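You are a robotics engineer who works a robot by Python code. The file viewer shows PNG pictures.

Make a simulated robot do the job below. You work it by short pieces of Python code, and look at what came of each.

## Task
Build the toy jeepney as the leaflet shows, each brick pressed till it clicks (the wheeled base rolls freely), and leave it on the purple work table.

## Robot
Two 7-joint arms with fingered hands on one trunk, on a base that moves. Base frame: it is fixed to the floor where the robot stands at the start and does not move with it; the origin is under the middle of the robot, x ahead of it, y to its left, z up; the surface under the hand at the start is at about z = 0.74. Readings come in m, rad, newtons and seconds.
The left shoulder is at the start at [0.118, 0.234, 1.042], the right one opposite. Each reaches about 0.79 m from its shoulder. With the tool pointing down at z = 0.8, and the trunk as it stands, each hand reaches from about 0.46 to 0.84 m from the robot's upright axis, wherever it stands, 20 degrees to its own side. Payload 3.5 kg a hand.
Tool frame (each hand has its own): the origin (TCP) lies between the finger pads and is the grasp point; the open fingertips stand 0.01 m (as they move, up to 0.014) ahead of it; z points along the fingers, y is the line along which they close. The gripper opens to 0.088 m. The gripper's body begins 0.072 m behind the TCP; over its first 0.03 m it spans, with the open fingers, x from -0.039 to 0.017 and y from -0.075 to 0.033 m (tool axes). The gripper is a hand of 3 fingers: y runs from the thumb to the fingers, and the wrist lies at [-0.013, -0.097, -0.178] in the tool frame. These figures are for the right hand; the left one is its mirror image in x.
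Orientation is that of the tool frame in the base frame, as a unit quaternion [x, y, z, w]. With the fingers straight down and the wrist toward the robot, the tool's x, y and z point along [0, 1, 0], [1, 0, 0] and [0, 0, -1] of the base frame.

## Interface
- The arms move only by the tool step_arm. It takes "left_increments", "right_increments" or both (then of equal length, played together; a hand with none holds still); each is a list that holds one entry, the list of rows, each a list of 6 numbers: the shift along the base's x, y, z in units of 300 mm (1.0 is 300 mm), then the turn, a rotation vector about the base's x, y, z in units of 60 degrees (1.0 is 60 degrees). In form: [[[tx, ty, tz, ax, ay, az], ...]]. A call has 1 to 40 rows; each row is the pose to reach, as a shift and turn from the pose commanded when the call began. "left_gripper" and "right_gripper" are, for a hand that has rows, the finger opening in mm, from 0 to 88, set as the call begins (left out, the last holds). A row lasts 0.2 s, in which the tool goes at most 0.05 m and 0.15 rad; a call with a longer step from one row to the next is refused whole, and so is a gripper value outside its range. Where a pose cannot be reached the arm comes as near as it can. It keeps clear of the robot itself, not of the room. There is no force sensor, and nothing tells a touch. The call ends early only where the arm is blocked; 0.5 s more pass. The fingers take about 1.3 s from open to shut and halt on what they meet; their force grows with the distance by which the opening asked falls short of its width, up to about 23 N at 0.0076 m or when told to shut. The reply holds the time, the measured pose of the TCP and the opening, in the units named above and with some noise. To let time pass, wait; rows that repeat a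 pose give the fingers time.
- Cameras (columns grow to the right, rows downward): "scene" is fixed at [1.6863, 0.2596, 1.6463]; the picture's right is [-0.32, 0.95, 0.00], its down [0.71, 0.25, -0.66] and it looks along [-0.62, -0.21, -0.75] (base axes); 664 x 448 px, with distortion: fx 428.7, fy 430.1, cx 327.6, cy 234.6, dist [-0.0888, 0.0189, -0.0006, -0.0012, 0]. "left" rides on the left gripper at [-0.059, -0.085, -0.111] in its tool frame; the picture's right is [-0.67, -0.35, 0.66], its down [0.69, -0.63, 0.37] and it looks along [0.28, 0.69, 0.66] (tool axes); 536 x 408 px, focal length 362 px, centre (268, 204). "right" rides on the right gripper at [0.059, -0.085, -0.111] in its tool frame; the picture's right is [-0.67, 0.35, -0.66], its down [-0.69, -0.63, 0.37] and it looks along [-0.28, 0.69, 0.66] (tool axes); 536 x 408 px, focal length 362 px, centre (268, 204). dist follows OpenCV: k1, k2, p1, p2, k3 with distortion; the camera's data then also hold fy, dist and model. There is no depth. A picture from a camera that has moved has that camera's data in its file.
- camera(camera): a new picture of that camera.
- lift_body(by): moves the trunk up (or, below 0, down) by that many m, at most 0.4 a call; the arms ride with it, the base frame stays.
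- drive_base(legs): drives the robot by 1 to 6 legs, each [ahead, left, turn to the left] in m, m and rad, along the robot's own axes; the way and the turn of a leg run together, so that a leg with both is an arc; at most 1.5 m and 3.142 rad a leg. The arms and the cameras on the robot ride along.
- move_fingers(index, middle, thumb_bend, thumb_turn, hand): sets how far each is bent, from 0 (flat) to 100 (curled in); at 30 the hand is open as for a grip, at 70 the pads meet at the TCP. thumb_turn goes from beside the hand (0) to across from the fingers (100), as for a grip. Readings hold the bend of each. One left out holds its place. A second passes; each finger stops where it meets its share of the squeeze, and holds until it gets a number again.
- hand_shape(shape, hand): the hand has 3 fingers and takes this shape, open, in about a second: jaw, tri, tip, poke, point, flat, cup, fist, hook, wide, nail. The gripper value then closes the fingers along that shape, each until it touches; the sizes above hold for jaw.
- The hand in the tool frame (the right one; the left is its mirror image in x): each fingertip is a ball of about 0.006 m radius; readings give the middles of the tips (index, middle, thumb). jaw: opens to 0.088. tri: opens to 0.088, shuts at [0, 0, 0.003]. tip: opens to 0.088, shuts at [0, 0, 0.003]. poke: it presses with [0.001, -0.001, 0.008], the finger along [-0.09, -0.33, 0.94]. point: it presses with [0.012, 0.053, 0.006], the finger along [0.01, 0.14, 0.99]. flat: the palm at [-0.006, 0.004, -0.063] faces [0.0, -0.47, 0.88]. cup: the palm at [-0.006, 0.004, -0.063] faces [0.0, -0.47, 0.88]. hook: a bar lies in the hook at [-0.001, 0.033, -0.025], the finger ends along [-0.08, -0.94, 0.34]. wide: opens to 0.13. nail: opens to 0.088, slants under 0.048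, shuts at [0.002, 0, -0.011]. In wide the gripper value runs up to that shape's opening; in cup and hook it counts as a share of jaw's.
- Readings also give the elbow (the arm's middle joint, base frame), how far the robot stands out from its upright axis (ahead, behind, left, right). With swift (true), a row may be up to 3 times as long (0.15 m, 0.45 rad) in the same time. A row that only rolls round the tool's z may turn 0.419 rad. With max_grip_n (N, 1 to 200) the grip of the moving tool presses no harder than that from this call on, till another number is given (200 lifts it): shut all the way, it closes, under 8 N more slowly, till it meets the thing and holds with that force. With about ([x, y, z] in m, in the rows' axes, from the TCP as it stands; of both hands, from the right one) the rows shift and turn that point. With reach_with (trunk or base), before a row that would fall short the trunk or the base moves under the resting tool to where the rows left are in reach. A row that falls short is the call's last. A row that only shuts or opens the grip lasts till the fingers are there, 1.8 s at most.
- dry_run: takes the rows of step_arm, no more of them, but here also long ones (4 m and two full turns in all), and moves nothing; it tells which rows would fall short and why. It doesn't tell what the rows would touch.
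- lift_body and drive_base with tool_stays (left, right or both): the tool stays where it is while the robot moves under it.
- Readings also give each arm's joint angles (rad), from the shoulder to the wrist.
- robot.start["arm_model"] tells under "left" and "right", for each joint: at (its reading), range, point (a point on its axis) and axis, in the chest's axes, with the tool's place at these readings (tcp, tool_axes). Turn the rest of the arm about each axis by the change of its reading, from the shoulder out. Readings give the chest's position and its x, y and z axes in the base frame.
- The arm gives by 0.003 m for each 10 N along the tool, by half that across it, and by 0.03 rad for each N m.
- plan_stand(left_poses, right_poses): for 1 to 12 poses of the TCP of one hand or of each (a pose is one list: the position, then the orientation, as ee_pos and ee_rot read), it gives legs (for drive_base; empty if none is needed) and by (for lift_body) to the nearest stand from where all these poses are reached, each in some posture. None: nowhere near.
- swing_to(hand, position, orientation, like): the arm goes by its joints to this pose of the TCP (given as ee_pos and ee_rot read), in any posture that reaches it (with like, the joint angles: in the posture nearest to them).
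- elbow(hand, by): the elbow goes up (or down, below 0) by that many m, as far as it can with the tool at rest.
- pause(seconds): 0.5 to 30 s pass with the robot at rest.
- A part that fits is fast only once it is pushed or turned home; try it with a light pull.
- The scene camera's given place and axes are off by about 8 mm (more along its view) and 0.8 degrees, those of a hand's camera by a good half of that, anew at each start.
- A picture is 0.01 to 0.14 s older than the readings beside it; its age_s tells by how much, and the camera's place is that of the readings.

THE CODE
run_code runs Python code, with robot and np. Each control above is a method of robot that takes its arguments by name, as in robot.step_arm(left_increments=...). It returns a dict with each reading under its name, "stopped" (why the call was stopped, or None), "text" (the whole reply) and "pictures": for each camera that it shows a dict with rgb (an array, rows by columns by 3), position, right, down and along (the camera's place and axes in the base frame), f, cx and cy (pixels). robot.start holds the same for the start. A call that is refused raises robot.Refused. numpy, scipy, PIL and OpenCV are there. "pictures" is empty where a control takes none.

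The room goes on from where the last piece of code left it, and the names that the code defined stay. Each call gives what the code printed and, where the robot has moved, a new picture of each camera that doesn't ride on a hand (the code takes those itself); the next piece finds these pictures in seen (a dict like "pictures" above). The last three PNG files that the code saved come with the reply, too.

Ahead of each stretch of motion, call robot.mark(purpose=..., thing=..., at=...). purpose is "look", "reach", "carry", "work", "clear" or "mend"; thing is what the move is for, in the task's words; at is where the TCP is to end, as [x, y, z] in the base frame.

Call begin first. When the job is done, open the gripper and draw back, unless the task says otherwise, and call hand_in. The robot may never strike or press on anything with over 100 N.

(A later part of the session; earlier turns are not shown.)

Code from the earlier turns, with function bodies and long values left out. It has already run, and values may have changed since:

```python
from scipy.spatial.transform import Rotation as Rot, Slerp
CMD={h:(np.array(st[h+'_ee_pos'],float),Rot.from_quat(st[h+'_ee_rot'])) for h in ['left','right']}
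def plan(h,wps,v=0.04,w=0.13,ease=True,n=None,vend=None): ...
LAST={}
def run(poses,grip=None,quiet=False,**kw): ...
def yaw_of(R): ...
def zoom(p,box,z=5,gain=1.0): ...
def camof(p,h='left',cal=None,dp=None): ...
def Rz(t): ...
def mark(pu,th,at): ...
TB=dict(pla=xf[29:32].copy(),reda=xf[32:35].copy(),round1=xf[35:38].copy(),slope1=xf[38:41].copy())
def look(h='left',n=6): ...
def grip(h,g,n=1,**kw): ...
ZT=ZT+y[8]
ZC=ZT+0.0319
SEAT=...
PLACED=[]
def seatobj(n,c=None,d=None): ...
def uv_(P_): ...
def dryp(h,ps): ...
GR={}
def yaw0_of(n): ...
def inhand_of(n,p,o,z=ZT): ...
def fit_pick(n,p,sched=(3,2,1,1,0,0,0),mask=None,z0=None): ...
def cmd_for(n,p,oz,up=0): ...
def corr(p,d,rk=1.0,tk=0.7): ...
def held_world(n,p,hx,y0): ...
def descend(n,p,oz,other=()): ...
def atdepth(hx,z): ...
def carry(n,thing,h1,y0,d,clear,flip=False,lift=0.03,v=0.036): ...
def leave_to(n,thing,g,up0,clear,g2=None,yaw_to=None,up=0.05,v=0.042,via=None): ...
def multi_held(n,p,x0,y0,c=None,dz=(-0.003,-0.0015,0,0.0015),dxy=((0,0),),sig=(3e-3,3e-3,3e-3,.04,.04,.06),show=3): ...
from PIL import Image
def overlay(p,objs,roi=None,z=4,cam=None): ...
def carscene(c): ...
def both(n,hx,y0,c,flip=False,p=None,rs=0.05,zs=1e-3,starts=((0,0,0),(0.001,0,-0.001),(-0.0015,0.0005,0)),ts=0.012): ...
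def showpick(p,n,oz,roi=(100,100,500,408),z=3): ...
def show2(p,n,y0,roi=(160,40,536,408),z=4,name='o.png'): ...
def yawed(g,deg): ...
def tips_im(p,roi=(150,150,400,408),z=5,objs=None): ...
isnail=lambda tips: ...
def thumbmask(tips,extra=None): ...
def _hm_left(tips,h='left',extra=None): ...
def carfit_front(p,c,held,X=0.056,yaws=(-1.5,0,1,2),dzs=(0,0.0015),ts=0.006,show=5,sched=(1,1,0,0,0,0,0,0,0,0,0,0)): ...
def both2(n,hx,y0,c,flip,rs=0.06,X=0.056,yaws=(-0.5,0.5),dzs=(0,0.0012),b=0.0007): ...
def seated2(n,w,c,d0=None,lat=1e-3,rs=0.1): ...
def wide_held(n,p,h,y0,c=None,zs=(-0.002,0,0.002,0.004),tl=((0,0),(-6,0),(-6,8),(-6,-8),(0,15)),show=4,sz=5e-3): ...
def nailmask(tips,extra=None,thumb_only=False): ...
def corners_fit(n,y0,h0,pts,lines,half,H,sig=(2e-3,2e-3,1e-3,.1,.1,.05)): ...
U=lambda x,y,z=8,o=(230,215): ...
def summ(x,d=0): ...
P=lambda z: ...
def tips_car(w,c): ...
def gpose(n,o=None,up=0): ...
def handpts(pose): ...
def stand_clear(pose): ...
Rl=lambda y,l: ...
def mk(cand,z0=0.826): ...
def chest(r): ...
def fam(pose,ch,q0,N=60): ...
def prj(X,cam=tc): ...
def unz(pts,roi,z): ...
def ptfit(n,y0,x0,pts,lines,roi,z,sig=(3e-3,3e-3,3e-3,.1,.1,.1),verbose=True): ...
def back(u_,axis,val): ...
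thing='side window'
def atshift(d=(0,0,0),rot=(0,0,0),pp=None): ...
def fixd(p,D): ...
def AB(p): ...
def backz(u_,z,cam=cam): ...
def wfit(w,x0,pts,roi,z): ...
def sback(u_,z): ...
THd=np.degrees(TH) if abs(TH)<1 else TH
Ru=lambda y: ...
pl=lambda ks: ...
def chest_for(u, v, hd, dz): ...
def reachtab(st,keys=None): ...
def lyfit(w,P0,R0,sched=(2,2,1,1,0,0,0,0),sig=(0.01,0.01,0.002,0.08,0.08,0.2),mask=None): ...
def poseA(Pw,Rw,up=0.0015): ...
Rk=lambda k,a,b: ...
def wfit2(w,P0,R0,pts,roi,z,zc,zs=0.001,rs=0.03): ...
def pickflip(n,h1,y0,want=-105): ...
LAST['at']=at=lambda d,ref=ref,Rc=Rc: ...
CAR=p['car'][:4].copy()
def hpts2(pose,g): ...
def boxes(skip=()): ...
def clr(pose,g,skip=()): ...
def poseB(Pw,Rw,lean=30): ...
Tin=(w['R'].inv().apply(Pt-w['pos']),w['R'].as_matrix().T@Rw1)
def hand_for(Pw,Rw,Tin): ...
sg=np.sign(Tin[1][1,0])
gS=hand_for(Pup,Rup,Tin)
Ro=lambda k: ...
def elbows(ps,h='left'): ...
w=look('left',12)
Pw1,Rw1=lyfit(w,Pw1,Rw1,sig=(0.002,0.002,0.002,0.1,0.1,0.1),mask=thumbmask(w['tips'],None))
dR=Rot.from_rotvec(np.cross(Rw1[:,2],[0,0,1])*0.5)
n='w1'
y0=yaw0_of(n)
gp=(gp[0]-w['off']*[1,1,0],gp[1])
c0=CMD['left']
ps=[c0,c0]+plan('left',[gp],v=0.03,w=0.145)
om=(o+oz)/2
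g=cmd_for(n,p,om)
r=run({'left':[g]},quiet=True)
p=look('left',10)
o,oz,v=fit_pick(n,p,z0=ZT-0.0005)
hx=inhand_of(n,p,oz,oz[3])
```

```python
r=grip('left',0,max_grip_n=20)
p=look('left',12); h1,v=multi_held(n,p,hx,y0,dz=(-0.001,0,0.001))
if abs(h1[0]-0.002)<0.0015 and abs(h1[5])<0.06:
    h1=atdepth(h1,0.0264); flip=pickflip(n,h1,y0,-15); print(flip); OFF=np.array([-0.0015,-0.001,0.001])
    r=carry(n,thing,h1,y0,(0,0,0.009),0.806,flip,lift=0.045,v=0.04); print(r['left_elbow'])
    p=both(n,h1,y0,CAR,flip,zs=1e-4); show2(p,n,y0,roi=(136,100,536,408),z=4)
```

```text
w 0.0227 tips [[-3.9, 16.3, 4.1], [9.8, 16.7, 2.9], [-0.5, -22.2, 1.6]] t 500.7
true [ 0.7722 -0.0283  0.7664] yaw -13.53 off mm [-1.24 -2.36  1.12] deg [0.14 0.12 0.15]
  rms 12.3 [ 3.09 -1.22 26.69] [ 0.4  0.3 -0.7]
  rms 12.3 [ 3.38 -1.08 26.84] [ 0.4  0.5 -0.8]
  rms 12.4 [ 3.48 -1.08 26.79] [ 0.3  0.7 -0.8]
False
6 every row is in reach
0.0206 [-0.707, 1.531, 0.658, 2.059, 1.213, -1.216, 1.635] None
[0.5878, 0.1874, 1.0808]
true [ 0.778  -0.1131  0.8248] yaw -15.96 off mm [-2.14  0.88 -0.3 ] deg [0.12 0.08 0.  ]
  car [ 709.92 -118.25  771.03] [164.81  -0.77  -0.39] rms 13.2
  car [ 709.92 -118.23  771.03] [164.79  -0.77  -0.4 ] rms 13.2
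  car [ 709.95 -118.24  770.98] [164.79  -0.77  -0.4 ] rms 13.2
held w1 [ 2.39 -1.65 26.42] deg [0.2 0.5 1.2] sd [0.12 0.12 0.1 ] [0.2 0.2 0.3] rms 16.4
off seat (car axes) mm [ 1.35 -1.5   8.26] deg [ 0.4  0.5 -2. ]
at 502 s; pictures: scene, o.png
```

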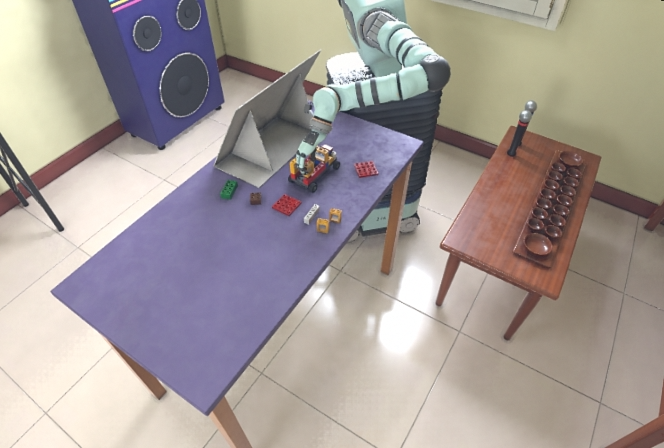

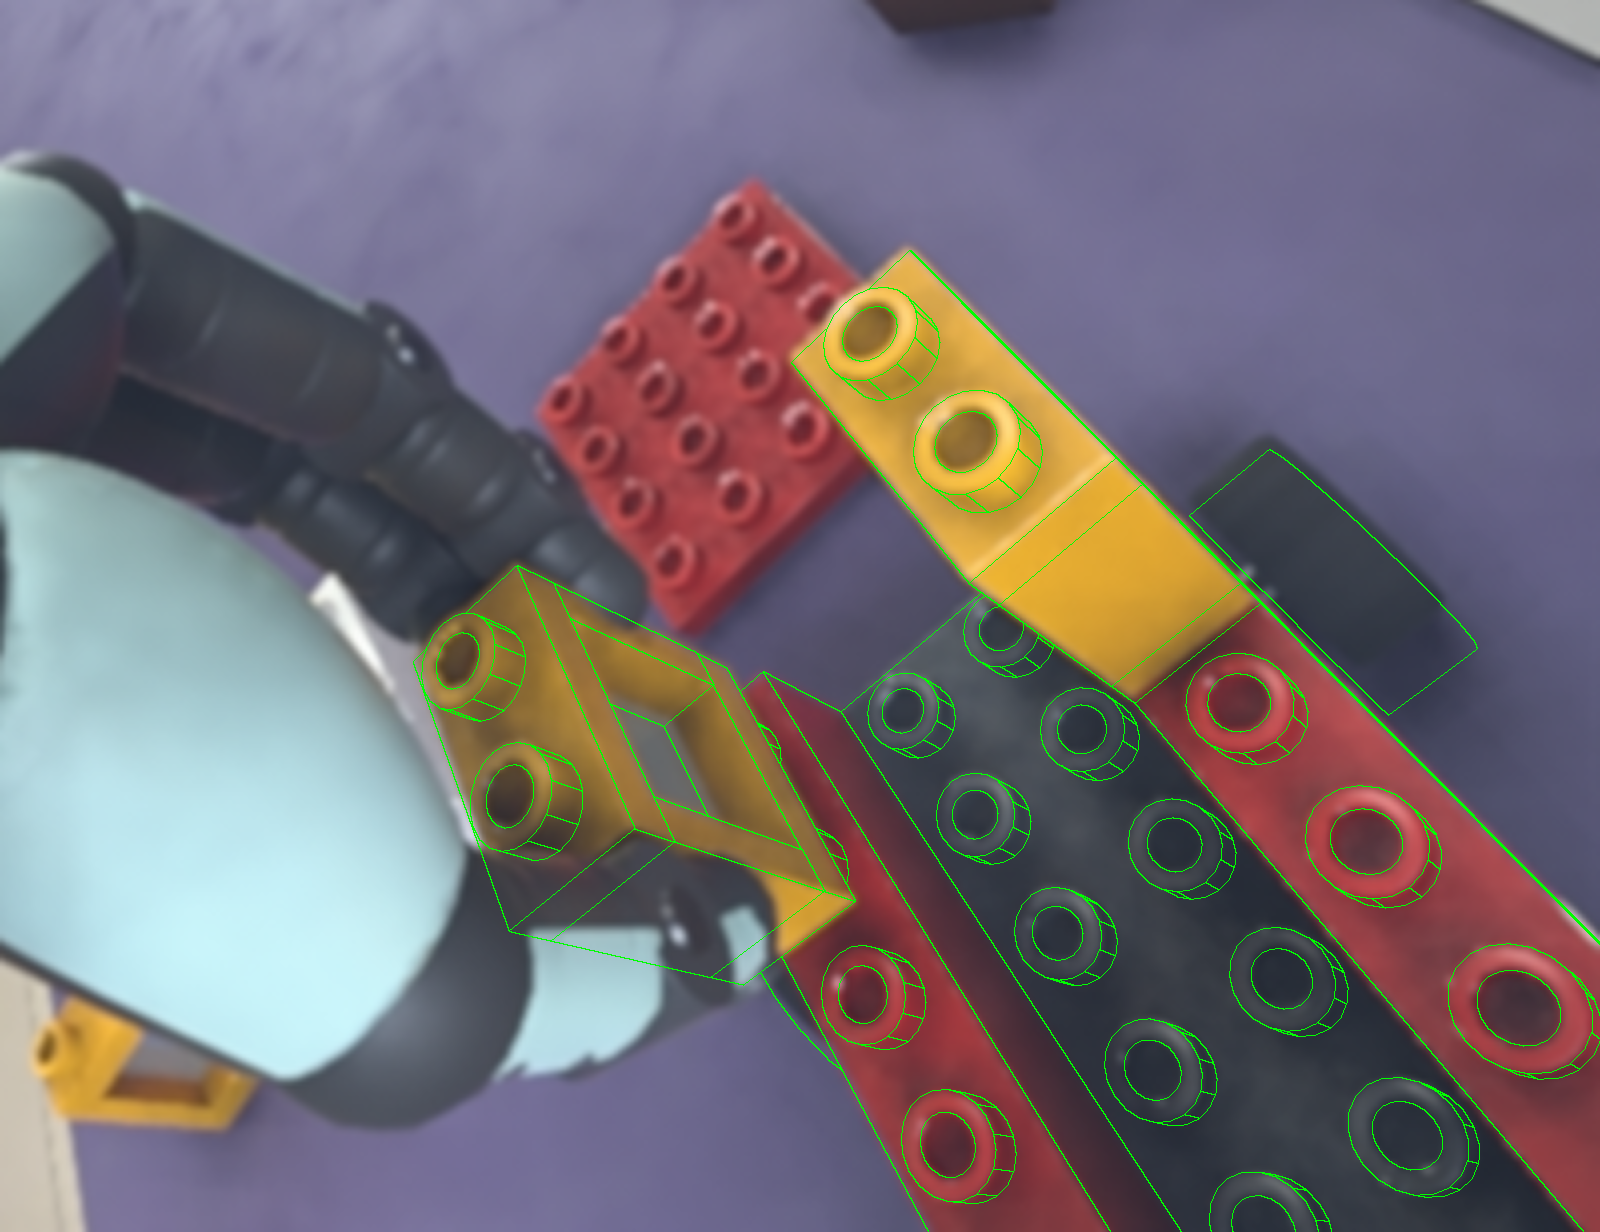

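```python
CAR=p['car'][:4].copy()
def lineup(p,d=(0,0,0.0056),tk=0.8,rk=1.0,ts=0.004):
    w2_=corr(p,d,tk=tk,rk=rk); mark('carry',thing,w2_[0]); r=run({'left':[w2_]},quiet=True)
    return both(n,p['hx'],y0,p['car'],flip,zs=1e-4,starts=((0,0,0),(0.0005,0,0)),ts=ts)
def setdown(q,d=(0,0),top=0.0052,end=0.0005,ts=0.004,tk=0.0,rk=0.0):
    global at
    ref=corr(q,[d[0],d[1],0],tk=tk,rk=rk); Rc=Rz(q['car'][3]); LAST['at']=at=lambda d,ref=ref,Rc=Rc:(ref[0]+Rc@np.array(d),ref[1])
    mark('work',thing,ref[0]); r=run({'left':[at([0,0,top]),at([0,0,0.0036]),at([0,0,end])]},quiet=True)
    return both(n,q['hx'],y0,q['car'],flip,zs=1e-4,starts=((0,0,0),(0.0005,0,0)),ts=ts)
p=lineup(p,(-0.0002,0,0.0058)); print(p['tips'])
```

```text
true [ 0.7805 -0.1158  0.8227] yaw -13.99 off mm [-0.92  0.2  -0.01] deg [ 0.09 -0.05 -0.01]
  car [ 710.66 -118.01  772.14] [164.82  -0.72  -0.27] rms 13.2
  car [ 710.69 -118.    772.04] [164.86  -0.74  -0.28] rms 13.3
held w1 [ 2.   -1.64 26.42] deg [0.3 0.6 0.5] sd [0.13 0.12 0.1 ] [0.2 0.2 0.3] rms 15.5
off seat (car axes) mm [-1.07  1.24  4.91] deg [-0.  -0.   0.7]
[[-0.0055, 0.0156, 0.0034], [0.0083, 0.0172, 0.0034], [-0.0007, -0.0221, 0.0028]]
at 503 s; pictures: scene
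```

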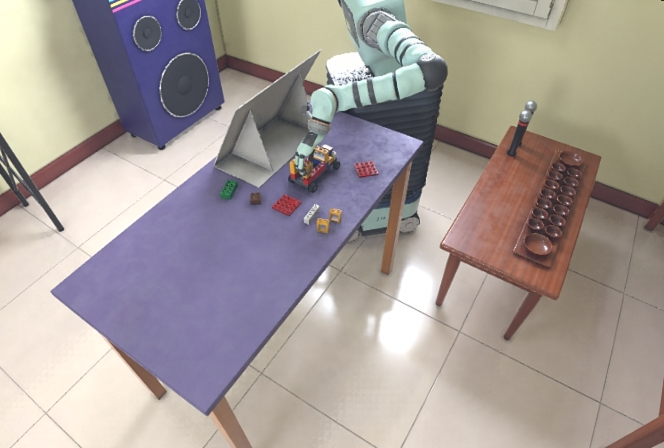

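```python
p=lineup(p,(-0.0003,0.0001,0.0053),tk=0,rk=0)
```

```text
true [ 0.7789 -0.114   0.8229] yaw -13.99 off mm [-2.1   0.65 -0.14] deg [ 0.06 -0.04 -0.01]
  car [ 710.05 -117.59  773.02] [164.87  -0.77  -0.24] rms 13.3
  car [ 710.04 -117.59  773.03] [164.86  -0.76  -0.27] rms 13.3
held w1 [ 2.06 -1.6  26.44] deg [0.3 0.6 0.4] sd [0.13 0.13 0.1 ] [0.2 0.2 0.3] rms 15.8
off seat (car axes) mm [0.2 0.2 4.2] deg [-0.   0.   0.7]
at 504 s; pictures: scene
```

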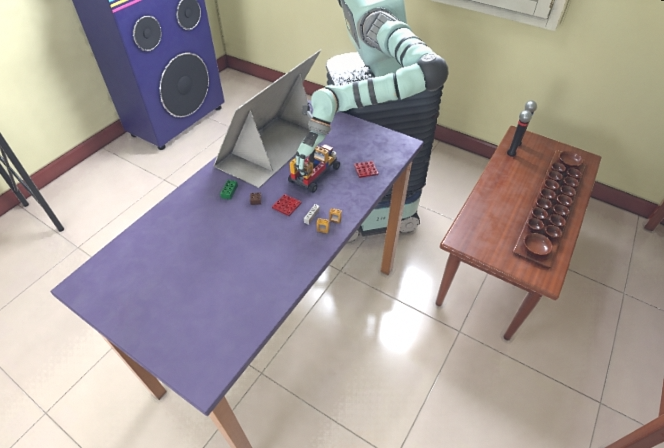

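```python
p=setdown(p,d=(-0.0001,0.0001),top=0.0042,end=-0.002)
```

```text
true [ 0.7798 -0.1163  0.8201] yaw -14.14 off mm [-1.52 -1.61  3.3 ] deg [ 0.02 -0.2  -0.15]
  car [ 711.17 -118.63  772.52] [164.76  -0.72  -0.32] rms 13.0
  car [ 711.14 -118.63  772.55] [164.77  -0.72  -0.37] rms 13.1
held w1 [ 2.98 -1.09 26.45] deg [-0.2  2.6  0.6] sd [0.15 0.15 0.1 ] [0.3 0.3 0.4] rms 15.7
off seat (car axes) mm [-0.41  0.41  2.05] deg [-2.   0.7  0.5]
at 505 s; pictures: scene
```

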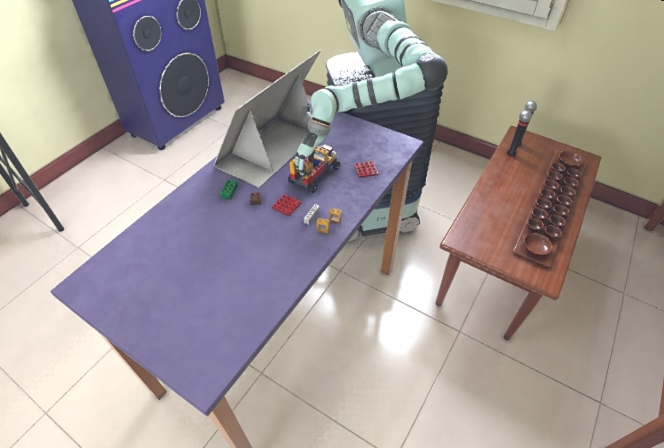

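```python
r=run({'left':[at([0,-0.0011,-0.003]),at([0,-0.0013,-0.0045])]})
p=both(n,atdepth(p['hx'],0.0255),y0,p['car'],flip,zs=1e-4,starts=((0,0,0),),ts=0.004)
```

```text
left at [ 0.7766 -0.1146  0.8203] err mm [-5.  -1.2  6. ] deg [ 0.05 -0.31 -0.31] w 0.0211 rows 2 t 505.2
true [ 0.7791 -0.1165  0.8204] yaw -14.23 off mm [-2.56 -3.12  6.04] deg [-0.09 -0.32 -0.25]
  car [ 710.26 -119.29  773.08] [164.78  -0.7   -0.23] rms 13.3
held w1 [ 2.51 -1.49 25.52] deg [-0.4  2.5  0.3] sd [0.12 0.15 0.1 ] [0.3 0.2 0.4] rms 16.1
off seat (car axes) mm [-0.22  0.49  2.56] deg [-1.9  1.   0.7]
at 505 s; pictures: scene
```

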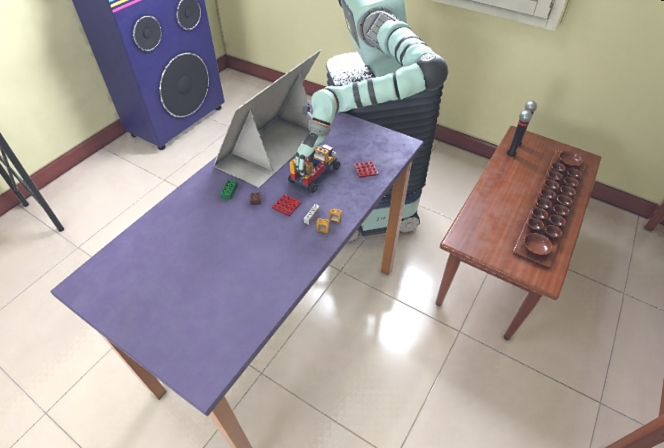

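```python
roi=(230,230,380,380)
a_,b_=overlay(p,carscene(p['car'])+[held_world(n,p,p['hx'],y0)],roi=roi,z=5); Image.fromarray(np.hstack([zoom(p,roi,5,1.6),b_])).save('o.png')
for D in (0.0245,0.025,0.026):
    q=fixd(p,D)
h2,v=multi_held(n,p,p['hx'],y0,p['car'],dz=(-0.001,0,0.001))
```

```text
unbiased off seat (car axes) mm [0.34 0.93 3.58] deg [-1.9  1.   0.7]
unbiased off seat (car axes) mm [0.07 0.72 3.08] deg [-1.9  1.   0.7]
unbiased off seat (car axes) mm [-0.49  0.28  2.08] deg [-1.9  1.   0.7]
  rms 15.8 [ 2.75 -1.14 26.18] [-0.2  2.4  0.4]
  rms 15.9 [ 2.59 -1.38 25.8 ] [-0.3  2.4  0.3]
  rms 15.9 [ 2.6  -1.36 25.81] [-0.3  2.4  0.3]
at 505 s; pictures: o.png
```

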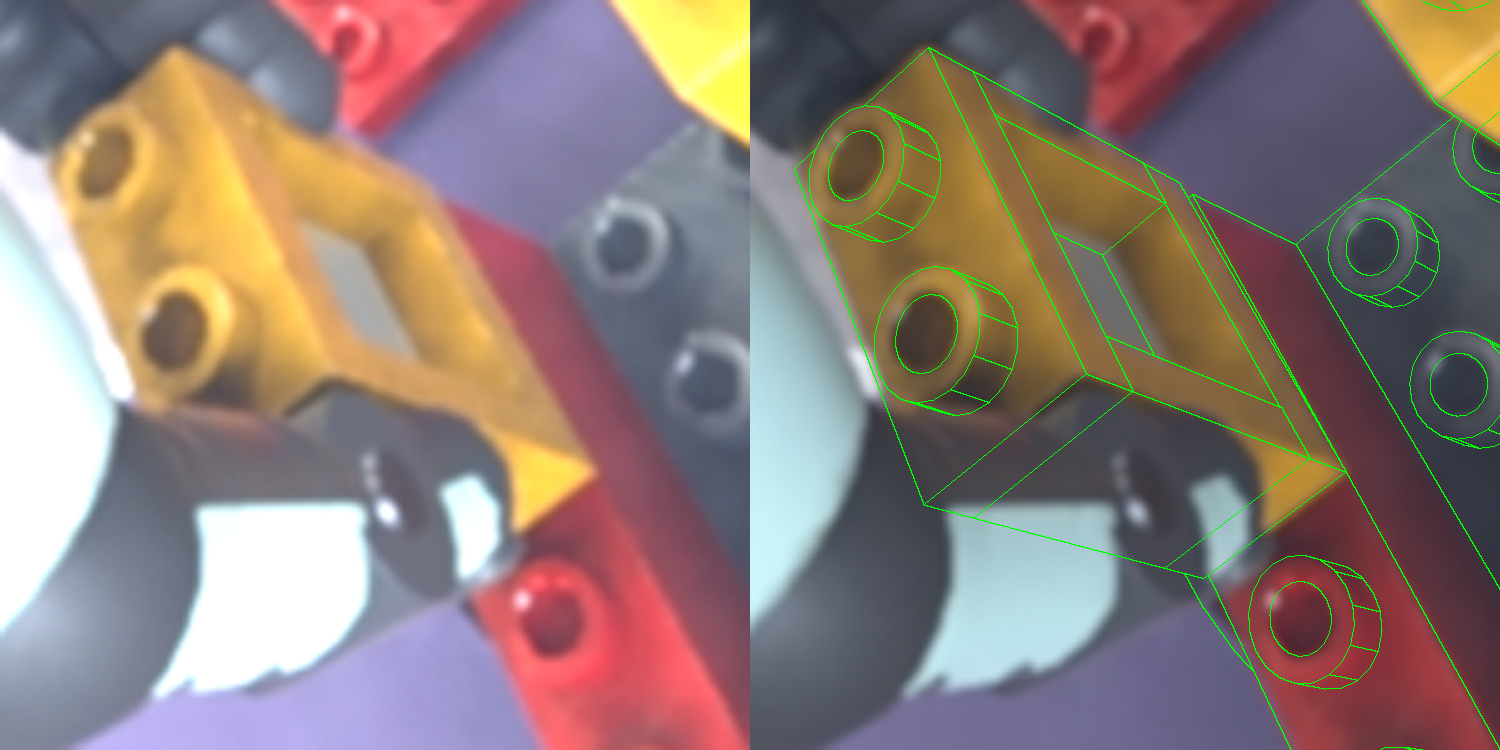

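```python
r=run({'left':[at([0,-0.0009,-0.001]),at([0,-0.0006,0.002])]})
p=both(n,atdepth(p['hx'],0.026),y0,p['car'],flip,zs=1e-4,starts=((0,0,0),),ts=0.004); print((p['pos'][2]-p['car'][2])*1e3)
a_,b_=overlay(p,carscene(p['car'])+[held_world(n,p,p['hx'],y0)],roi=roi,z=5); Image.fromarray(np.hstack([zoom(p,roi,5,1.6),b_])).save('o.png')
```

```text
left at [ 0.7783 -0.1145  0.8207] err mm [-3.2 -0.4 -0.1] deg [ 0.16 -0.07 -0.24] w 0.021 rows 2 t 505.9
true [ 0.7804 -0.1153  0.8199] yaw -14.14 off mm [-1.02 -1.15 -0.93] deg [ 0.09  0.09 -0.16]
  car [ 710.65 -118.61  772.  ] [164.75  -0.68  -0.4 ] rms 13.3
held w1 [ 1.86 -1.88 26.01] deg [-0.4  1.5 -2.1] sd [0.14 0.16 0.1 ] [0.3 0.2 0.4] rms 17.8
off seat (car axes) mm [-0.34  0.25  2.88] deg [-1.   0.7  3.2]
47.91602120064731
at 506 s; pictures: scene, o.png
```

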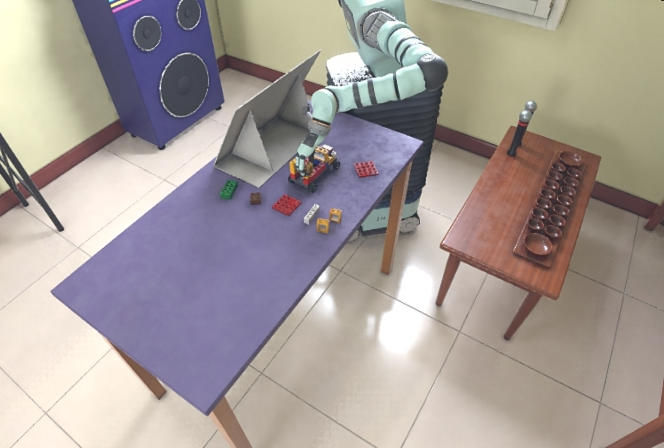

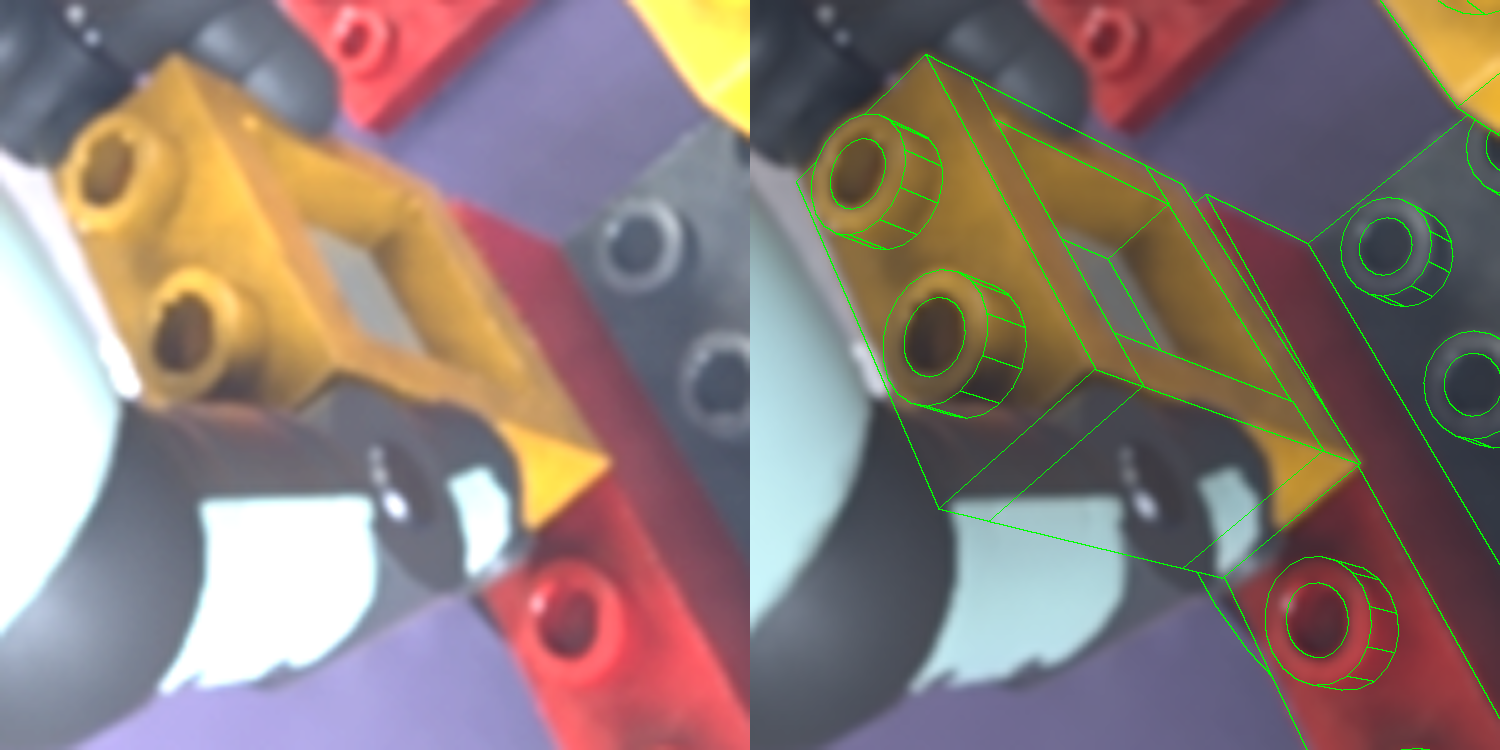

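```python
r=run({'left':[at([0,-0.0003,0.0045]),at([0,-0.0004,0.0058])]})
p=both(n,atdepth(p['hx'],0.0261),y0,p['car'],flip,zs=1e-4,starts=((0,0,0),),ts=0.004); print((p['pos'][2]-p['car'][2])*1e3,p['tips'])
h2,v=multi_held(n,p,p['hx'],y0,p['car'],dz=(-0.001,0,0.001))
```

```text
left at [ 0.779  -0.1141  0.8233] err mm [-2.4  0.2 -1.3] deg [ 0.16 -0.07 -0.08] w 0.0197 rows 2 t 506.4
true [ 0.7802 -0.1144  0.8244] yaw -13.90 off mm [-1.22 -0.12 -0.23] deg [0.11 0.03 0.08]
  car [ 710.34 -118.25  772.78] [164.97  -0.76  -0.36] rms 13.1
held w1 [ 1.22 -2.1  26.12] deg [-0.4 -0.  -2.1] sd [0.12 0.12 0.09] [0.2 0.2 0.3] rms 18.2
off seat (car axes) mm [-0.15  0.6   6.41] deg [0.6 0.7 3.3]
51.629828512017916 [[-0.0055, 0.0156, 0.0034], [0.0091, 0.0156, 0.0043], [-0.002, -0.0219, 0.002]]
  rms 17.8 [ 1.46 -1.75 26.92] [ 0.  -0.3 -2.1]
  rms 17.9 [ 1.46 -1.79 26.77] [-0.1 -0.2 -2.1]
  rms 17.9 [ 1.43 -1.81 26.7 ] [-0.1 -0.2 -2.1]
at 506 s; pictures: scene
```

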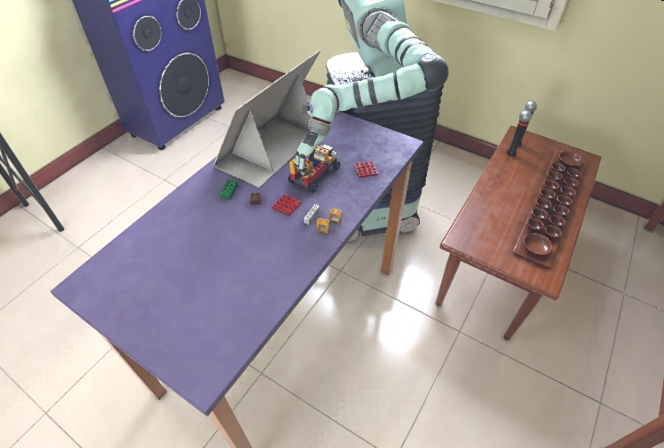

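```python
p=lineup(p,(-0.0002,-0.0002,0.0053),tk=0.6,rk=1.0); print(p['tips'])
```

```text
true [ 0.7795 -0.1157  0.824 ] yaw -17.25 off mm [-2.13 -1.83  0.48] deg [-0.03 -0.06 -0.  ]
  car [ 709.93 -119.65  772.24] [164.78  -0.66  -0.29] rms 12.8
  car [ 709.95 -119.64  772.2 ] [164.79  -0.69  -0.25] rms 12.8
held w1 [ 1.11 -2.   26.14] deg [-0.4 -0.6 -1. ] sd [0.12 0.14 0.1 ] [0.3 0.2 0.3] rms 15.2
off seat (car axes) mm [0.09 0.2  6.49] deg [ 0.8  0.4 -1. ]
[[-0.0055, 0.0156, 0.0034], [0.0091, 0.0156, 0.0043], [-0.002, -0.0219, 0.002]]
at 507 s; pictures: scene
```

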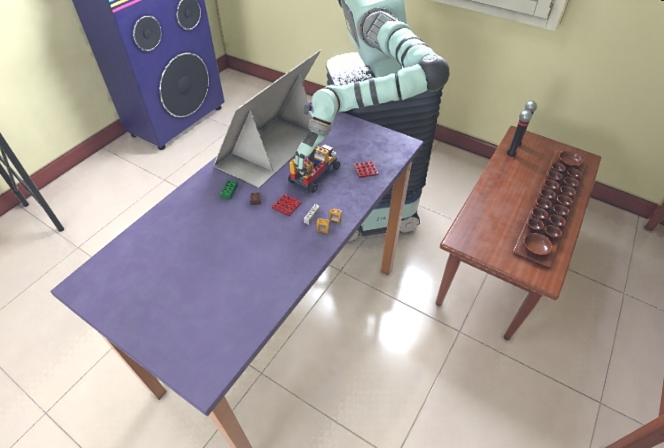

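```python
p=setdown(p,d=(-0.0002,-0.0004),top=0.0048,end=0.0015,rk=0.8); print((p['pos'][2]-p['car'][2])*1e3)
```

```text
true [ 0.7801 -0.1133  0.8208] yaw -16.74 off mm [-2.02  0.03  2.31] deg [-0.02 -0.2  -0.29]
  car [ 709.63 -117.92  773.59] [164.77  -0.71  -0.26] rms 13.3
  car [ 709.65 -117.92  773.57] [164.73  -0.67  -0.26] rms 13.3
held w1 [ 1.27 -1.8  26.15] deg [-0.5 -0.3 -0.9] sd [0.14 0.14 0.1 ] [0.3 0.3 0.3] rms 15.1
off seat (car axes) mm [-0.86 -0.8   1.9 ] deg [ 0.5  0.6 -0.6]
47.247930744986455
at 508 s; pictures: scene
```

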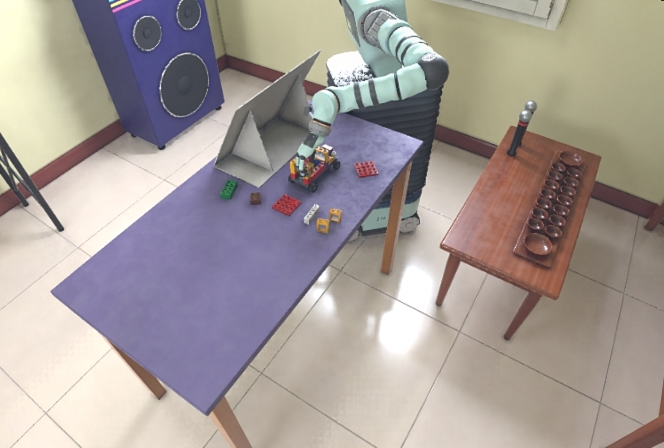

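```python
r=run({'left':[at([0,0,-0.001]),at([0,-0.0001,-0.003])]})
p=both(n,atdepth(p['hx'],0.0255),y0,p['car'],flip,zs=1e-4,starts=((0,0,0),),ts=0.004); print((p['pos'][2]-p['car'][2])*1e3)
```

```text
left at [ 0.7792 -0.1139  0.8171] err mm [-3.  -0.7  3.1] deg [ 0.13 -0.17 -0.38] w 0.0195 rows 2 t 509.0
true [ 0.7807 -0.1143  0.8171] yaw -16.65 off mm [-1.47 -1.1   3.06] deg [ 0.04 -0.21 -0.2 ]
  car [ 710.36 -118.8   772.9 ] [164.79  -0.69  -0.29] rms 13.4
held w1 [ 1.21 -1.92 25.51] deg [-0.9 -0.  -1. ] sd [0.13 0.15 0.1 ] [0.3 0.2 0.3] rms 14.4
off seat (car axes) mm [-0.65 -0.51 -0.47] deg [ 0.2  1.  -0.4]
44.18740678706023
at 509 s; pictures: scene
```

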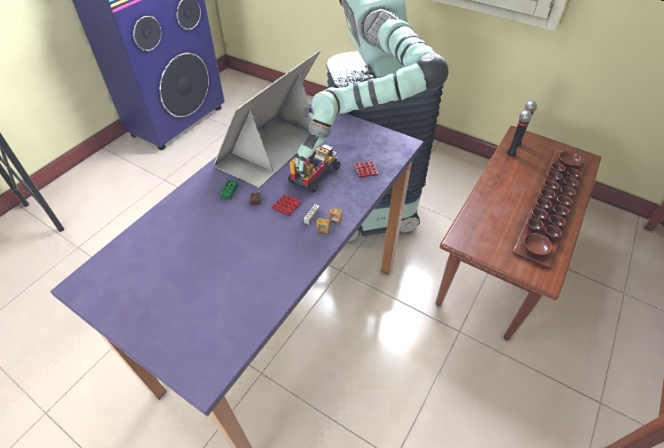

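```python
r=run({'left':[at([-0.0002,-0.0002,-0.005]),at([-0.0003,-0.0003,-0.007])]})
p=both(n,atdepth(p['hx'],0.025),y0,p['car'],flip,zs=1e-4,starts=((0,0,0),),ts=0.004); print((p['pos'][2]-p['car'][2])*1e3)
o,objs=seated2(n,p,p['car'],lat=2e-4,rs=0.05)
a_,b_=overlay(p,carscene(p['car'])+[seatobj(n,p['car'])],roi=roi,z=5); Image.fromarray(np.hstack([zoom(p,roi,5,1.6),b_])).save('o.png')
```

```text
left at [ 0.779  -0.1154  0.8157] err mm [-3.5 -2.3  5.7] deg [ 0.25 -0.51 -0.38] w 0.0206 rows 2 t 509.9
true [ 0.7804 -0.1158  0.8141] yaw -16.66 off mm [-2.15 -2.65  4.1 ] deg [ 0.08 -0.45 -0.21]
  car [ 711.58 -119.98  772.29] [165.42  -0.69  -0.25] rms 13.1
held w1 [ 1.52 -2.55 24.99] deg [ 2.6 -2.8 -3. ] sd [0.23 0.32 0.1 ] [0.5 0.4 0.5] rms 17.2
off seat (car axes) mm [ 1.04  0.51 -2.35] deg [ 2.8 -2.4  0.9]
41.83098166159316
car [ 711.57 -119.97  772.33] [165.44  -0.73  -0.25] w1 [-0.07  0.02  0.43] [-0.   1.  -0.6] rms 13.3
at 510 s; pictures: scene, o.png
```

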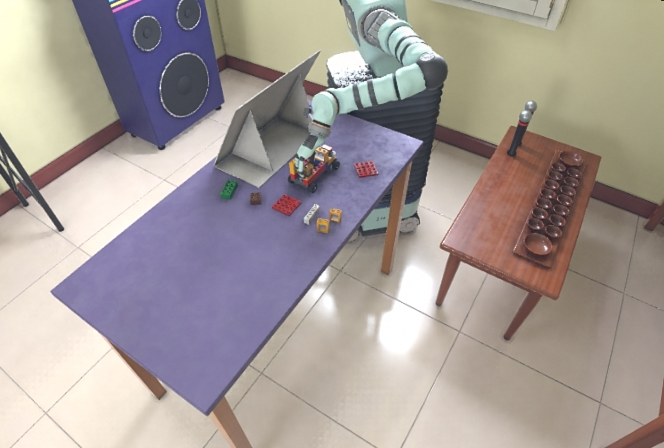

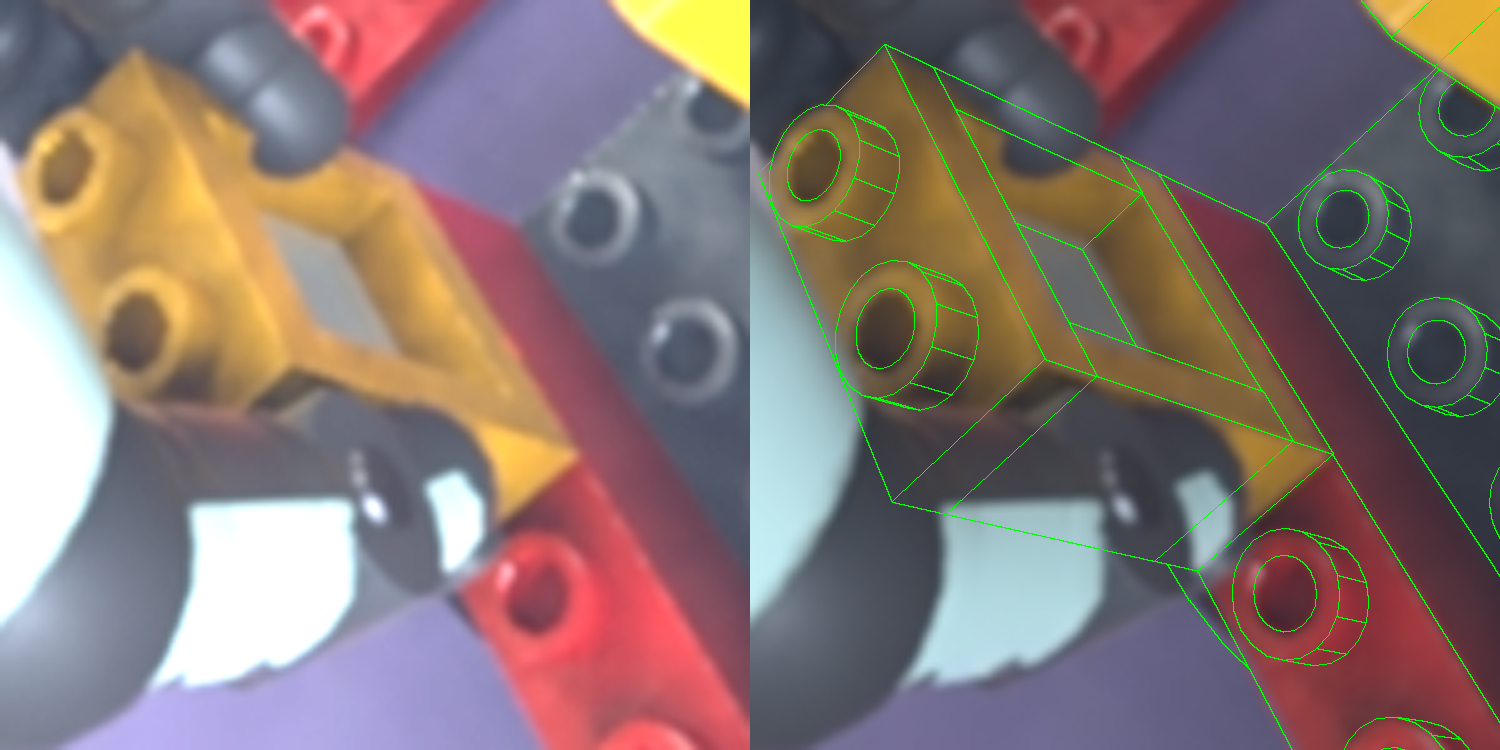

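```python
print(p['tips']); print((tips_car(p,p['car'])*1e3).round(1))
CAR=p['car'][:4].copy(); CAR[2]=ZC
for k in ('w3','w4'): print(k,uv_(np.r_[TB[k][:2],0]),np.degrees(TB[k][2])-THd,SEAT[k])
```

```text
[[-0.0059, 0.0132, 0.0031], [0.0097, 0.0168, 0.0027], [0.0002, -0.0211, 0.0028]]
[[-78.3 -15.5  38.8]
 [-82.5 -31.   39.2]
 [-44.3 -22.9  38.9]]
w3 [0.847  0.2197 0.    ] 103.70518209808624 (-0.016, -0.024, 0.0192, 0)
w4 [0.8981 0.2107 0.    ] 109.92325433476762 (-0.016, 0.024, 0.0192, 0)
at 510 s; pictures: none, as the robot has not moved
```

```python
PLACED.append('w1') if 'w1' not in PLACED else None
for lat in (2e-4,1e-3):
    o,objs=seated2('w2',p,p['car'],lat=lat,rs=0.05)
a_,b_=overlay(p,carscene(np.r_[o[:6]]),roi=(310,130,490,310),z=4); Image.fromarray(np.hstack([zoom(p,(310,130,490,310),4,1.2),b_])).save('o.png')
```

```text
car [ 711.84 -119.91  771.4 ] [165.56  -0.65   0.05] w2 [-0.34  0.08  1.  ] [-0.5  0.7  0.1] rms 12.7
car [ 711.81 -119.92  771.43] [165.58  -0.66   0.03] w2 [-0.68  0.06  0.75] [-0.5  0.9 -0. ] rms 12.6
at 510 s; pictures: o.png
```

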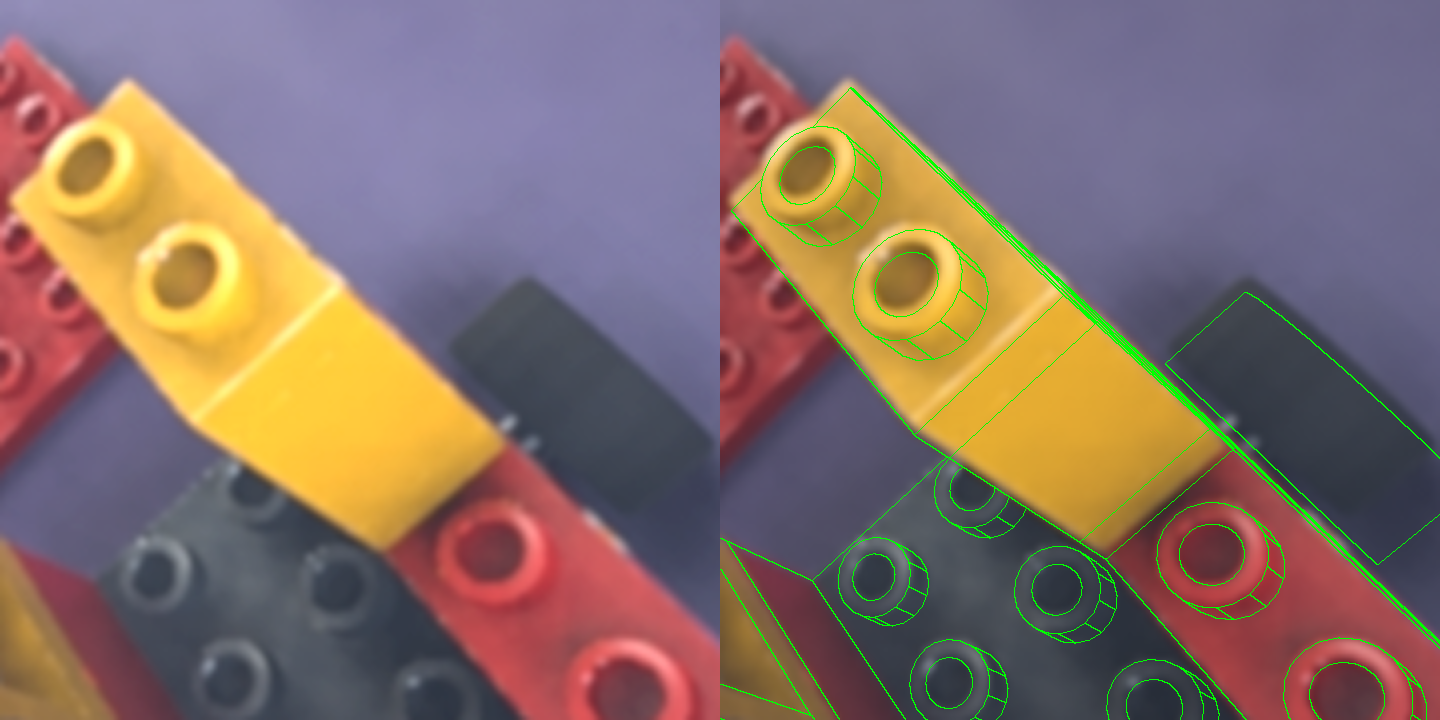

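```python
mark('clear',thing,at([0,0.002,0.03])[0])
r=run({'left':[at([0,0.0015,-0.0045]),at([0,0.0025,-0.002])]},{'left':48},quiet=True)
SEAT['w3'],SEAT['w4']=SEAT['w4'],SEAT['w3']
n='w3'; GR['w3']=(-0.0007,0,0.039,-90); GR['w4']=GR['w3']; y0=yaw0_of(n); print(y0,SEAT[n])
OFF=np.array([-0.0015,-0.0005,0.0])
p,o,oz,v=leave_to(n,'side window',48,0.034,0.85,g2=34,up=0.035); print(LAST['r']['left_elbow']); showpick(p,n,oz,roi=(0,0,536,408),z=2)
```

```text
-0.0 (-0.016, 0.024, 0.0192, 0)
8 every row is in reach
[-0.667, 1.393, 0.651, 1.681, 1.271, -1.14, 1.386] None 0.0349 513.8
true [0.8745 0.0053 0.8133] yaw -0.53 off mm [-1.85 -0.95 -0.34] deg [ 0.    0.01 -0.11]
w3 moved mm [ 1.9 -1.4] yaw 88.7 rms 24.8 | free z -2.28 +- 0.4 rms 16.4
[0.5669, 0.2103, 1.0547]
at 514 s; pictures: scene, o.png
```

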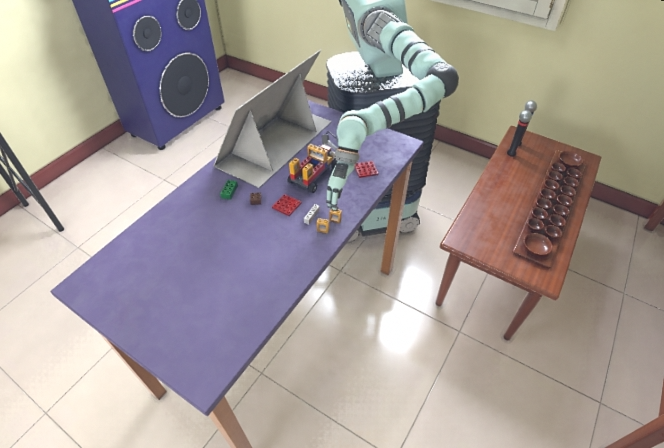

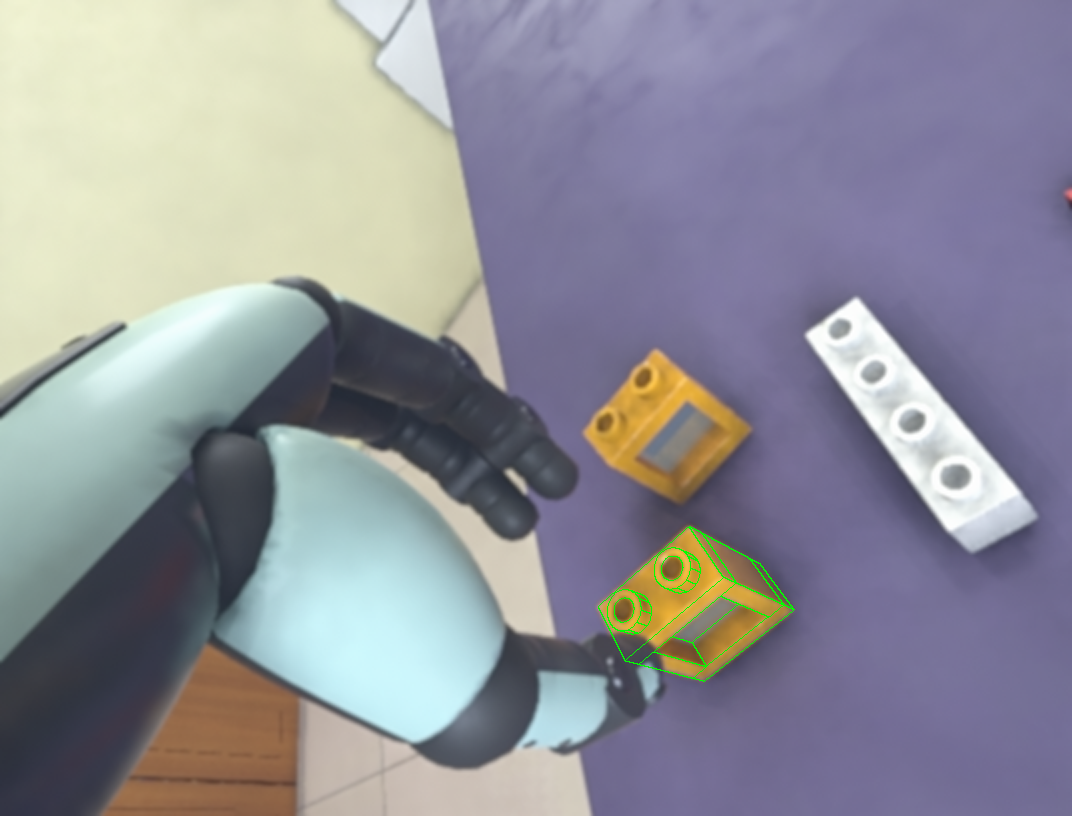

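```python
def alongz(p,oz,z):
    c=camof(p)[0]; P_=np.r_[oz[:2],oz[3]+0.02]; d=P_-c; P_=P_+d*(z-oz[3])/d[2]; return np.r_[P_[:2],oz[2],z]
for k in ('white','w4'):
    o_,oz_,_=fit_pick(k,p,z0=ZT-0.001,sched=(4,3,2,2,1,1,0,0,0)); TB[k]=alongz(p,oz_,ZT-0.0005)[:3]
om=alongz(p,oz,ZT-0.0008)
p,hx,oz,v=descend(n,p,om,other=('white',)); showpick(p,n,oz,roi=(200,180,440,408),z=5)
```

```text
white moved mm [ 2.4 -0.9] yaw -9.1 rms 18.9 | free z 0.02 +- 0.25 rms 18.7
w4 moved mm [ 4.1 -1.2] yaw 96.6 rms 13.4 | free z -2.07 +- 0.31 rms 13.5
true [0.8793 0.0055 0.7768] yaw 0.31 off mm [-0.94 -0.43 -1.33] deg [ 0.05  0.02 -0.08]
w3 moved mm [0.6 0.7] yaw 90.8 rms 16.1 | free z -2.45 +- 0.36 rms 15.9
in hand [ 1.39  0.5  39.66] [-0.  -0.  -0.4] reading z 37.2 cmd z 38.5
white moved mm [1.  0.5] yaw -9.1 rms 20.0 | free z -0.61 +- 0.18 rms 19.5
at 515 s; pictures: scene, o.png
```

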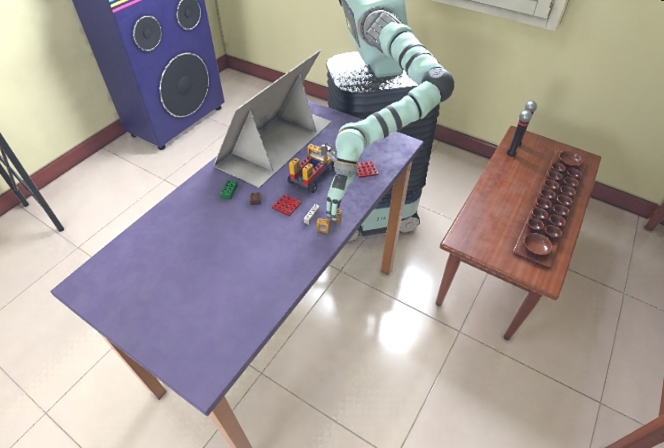

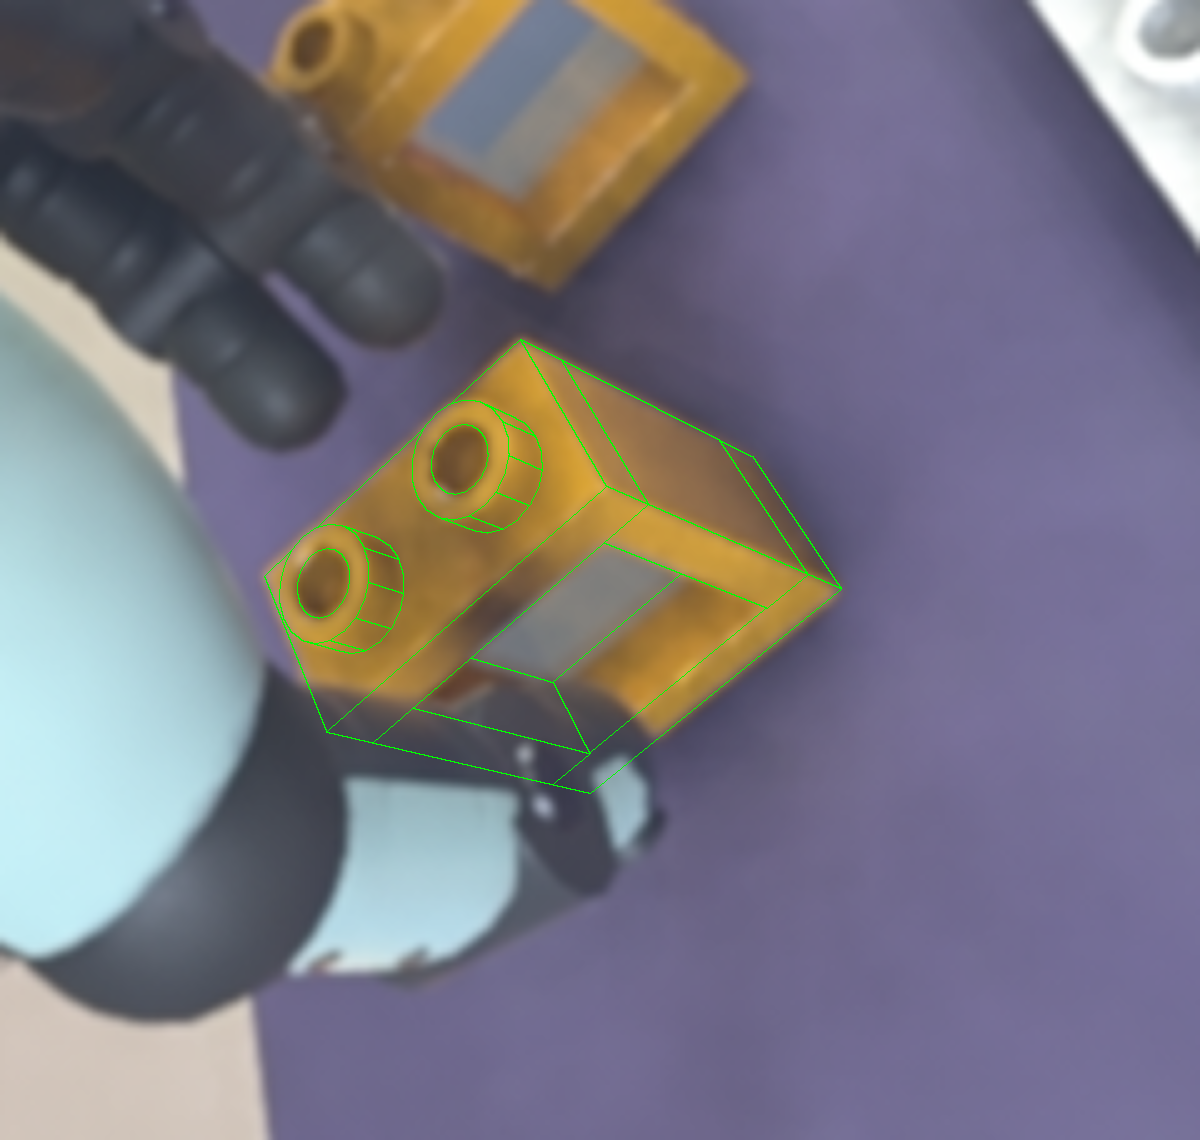

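```python
c0=CMD['left']; up_=(c0[0]+[0,0,0.0009],c0[1])
mark('reach',thing,up_[0]); r=run({'left':[up_]},quiet=True)
r=grip('left',0,max_grip_n=18)
p=look('left',12); h1,v=multi_held(n,p,hx+[0,-0.002,0.001,0,0,0],y0,dz=(-0.001,0,0.001)); fit_pick('white',p,z0=ZT-0.0005)
tips_im(p,roi=(200,180,440,408),z=5,objs=[held_world(n,p,h1,y0)])
```

```text
w 0.014 tips [[-5.0, 10.4, 3.1], [9.4, 10.2, 2.5], [0.4, -15.2, 2.1]] t 516.6
true [0.8794 0.0054 0.7769] yaw 0.30 off mm [-0.82 -0.55 -2.12] deg [ 0.04  0.01 -0.09]
  rms 20.8 [ 1.73 -0.87 40.43] [ 0.1 -0.8 -2.4]
  rms 20.8 [ 1.72 -0.93 40.25] [ 0.  -0.6 -2.4]
  rms 20.9 [ 1.76 -0.86 40.44] [ 0.1 -0.7 -2.4]
white moved mm [0.4 0.6] yaw -9.1 rms 19.8 | free z -0.68 +- 0.16 rms 19.8
at 517 s; pictures: scene, o.png
```

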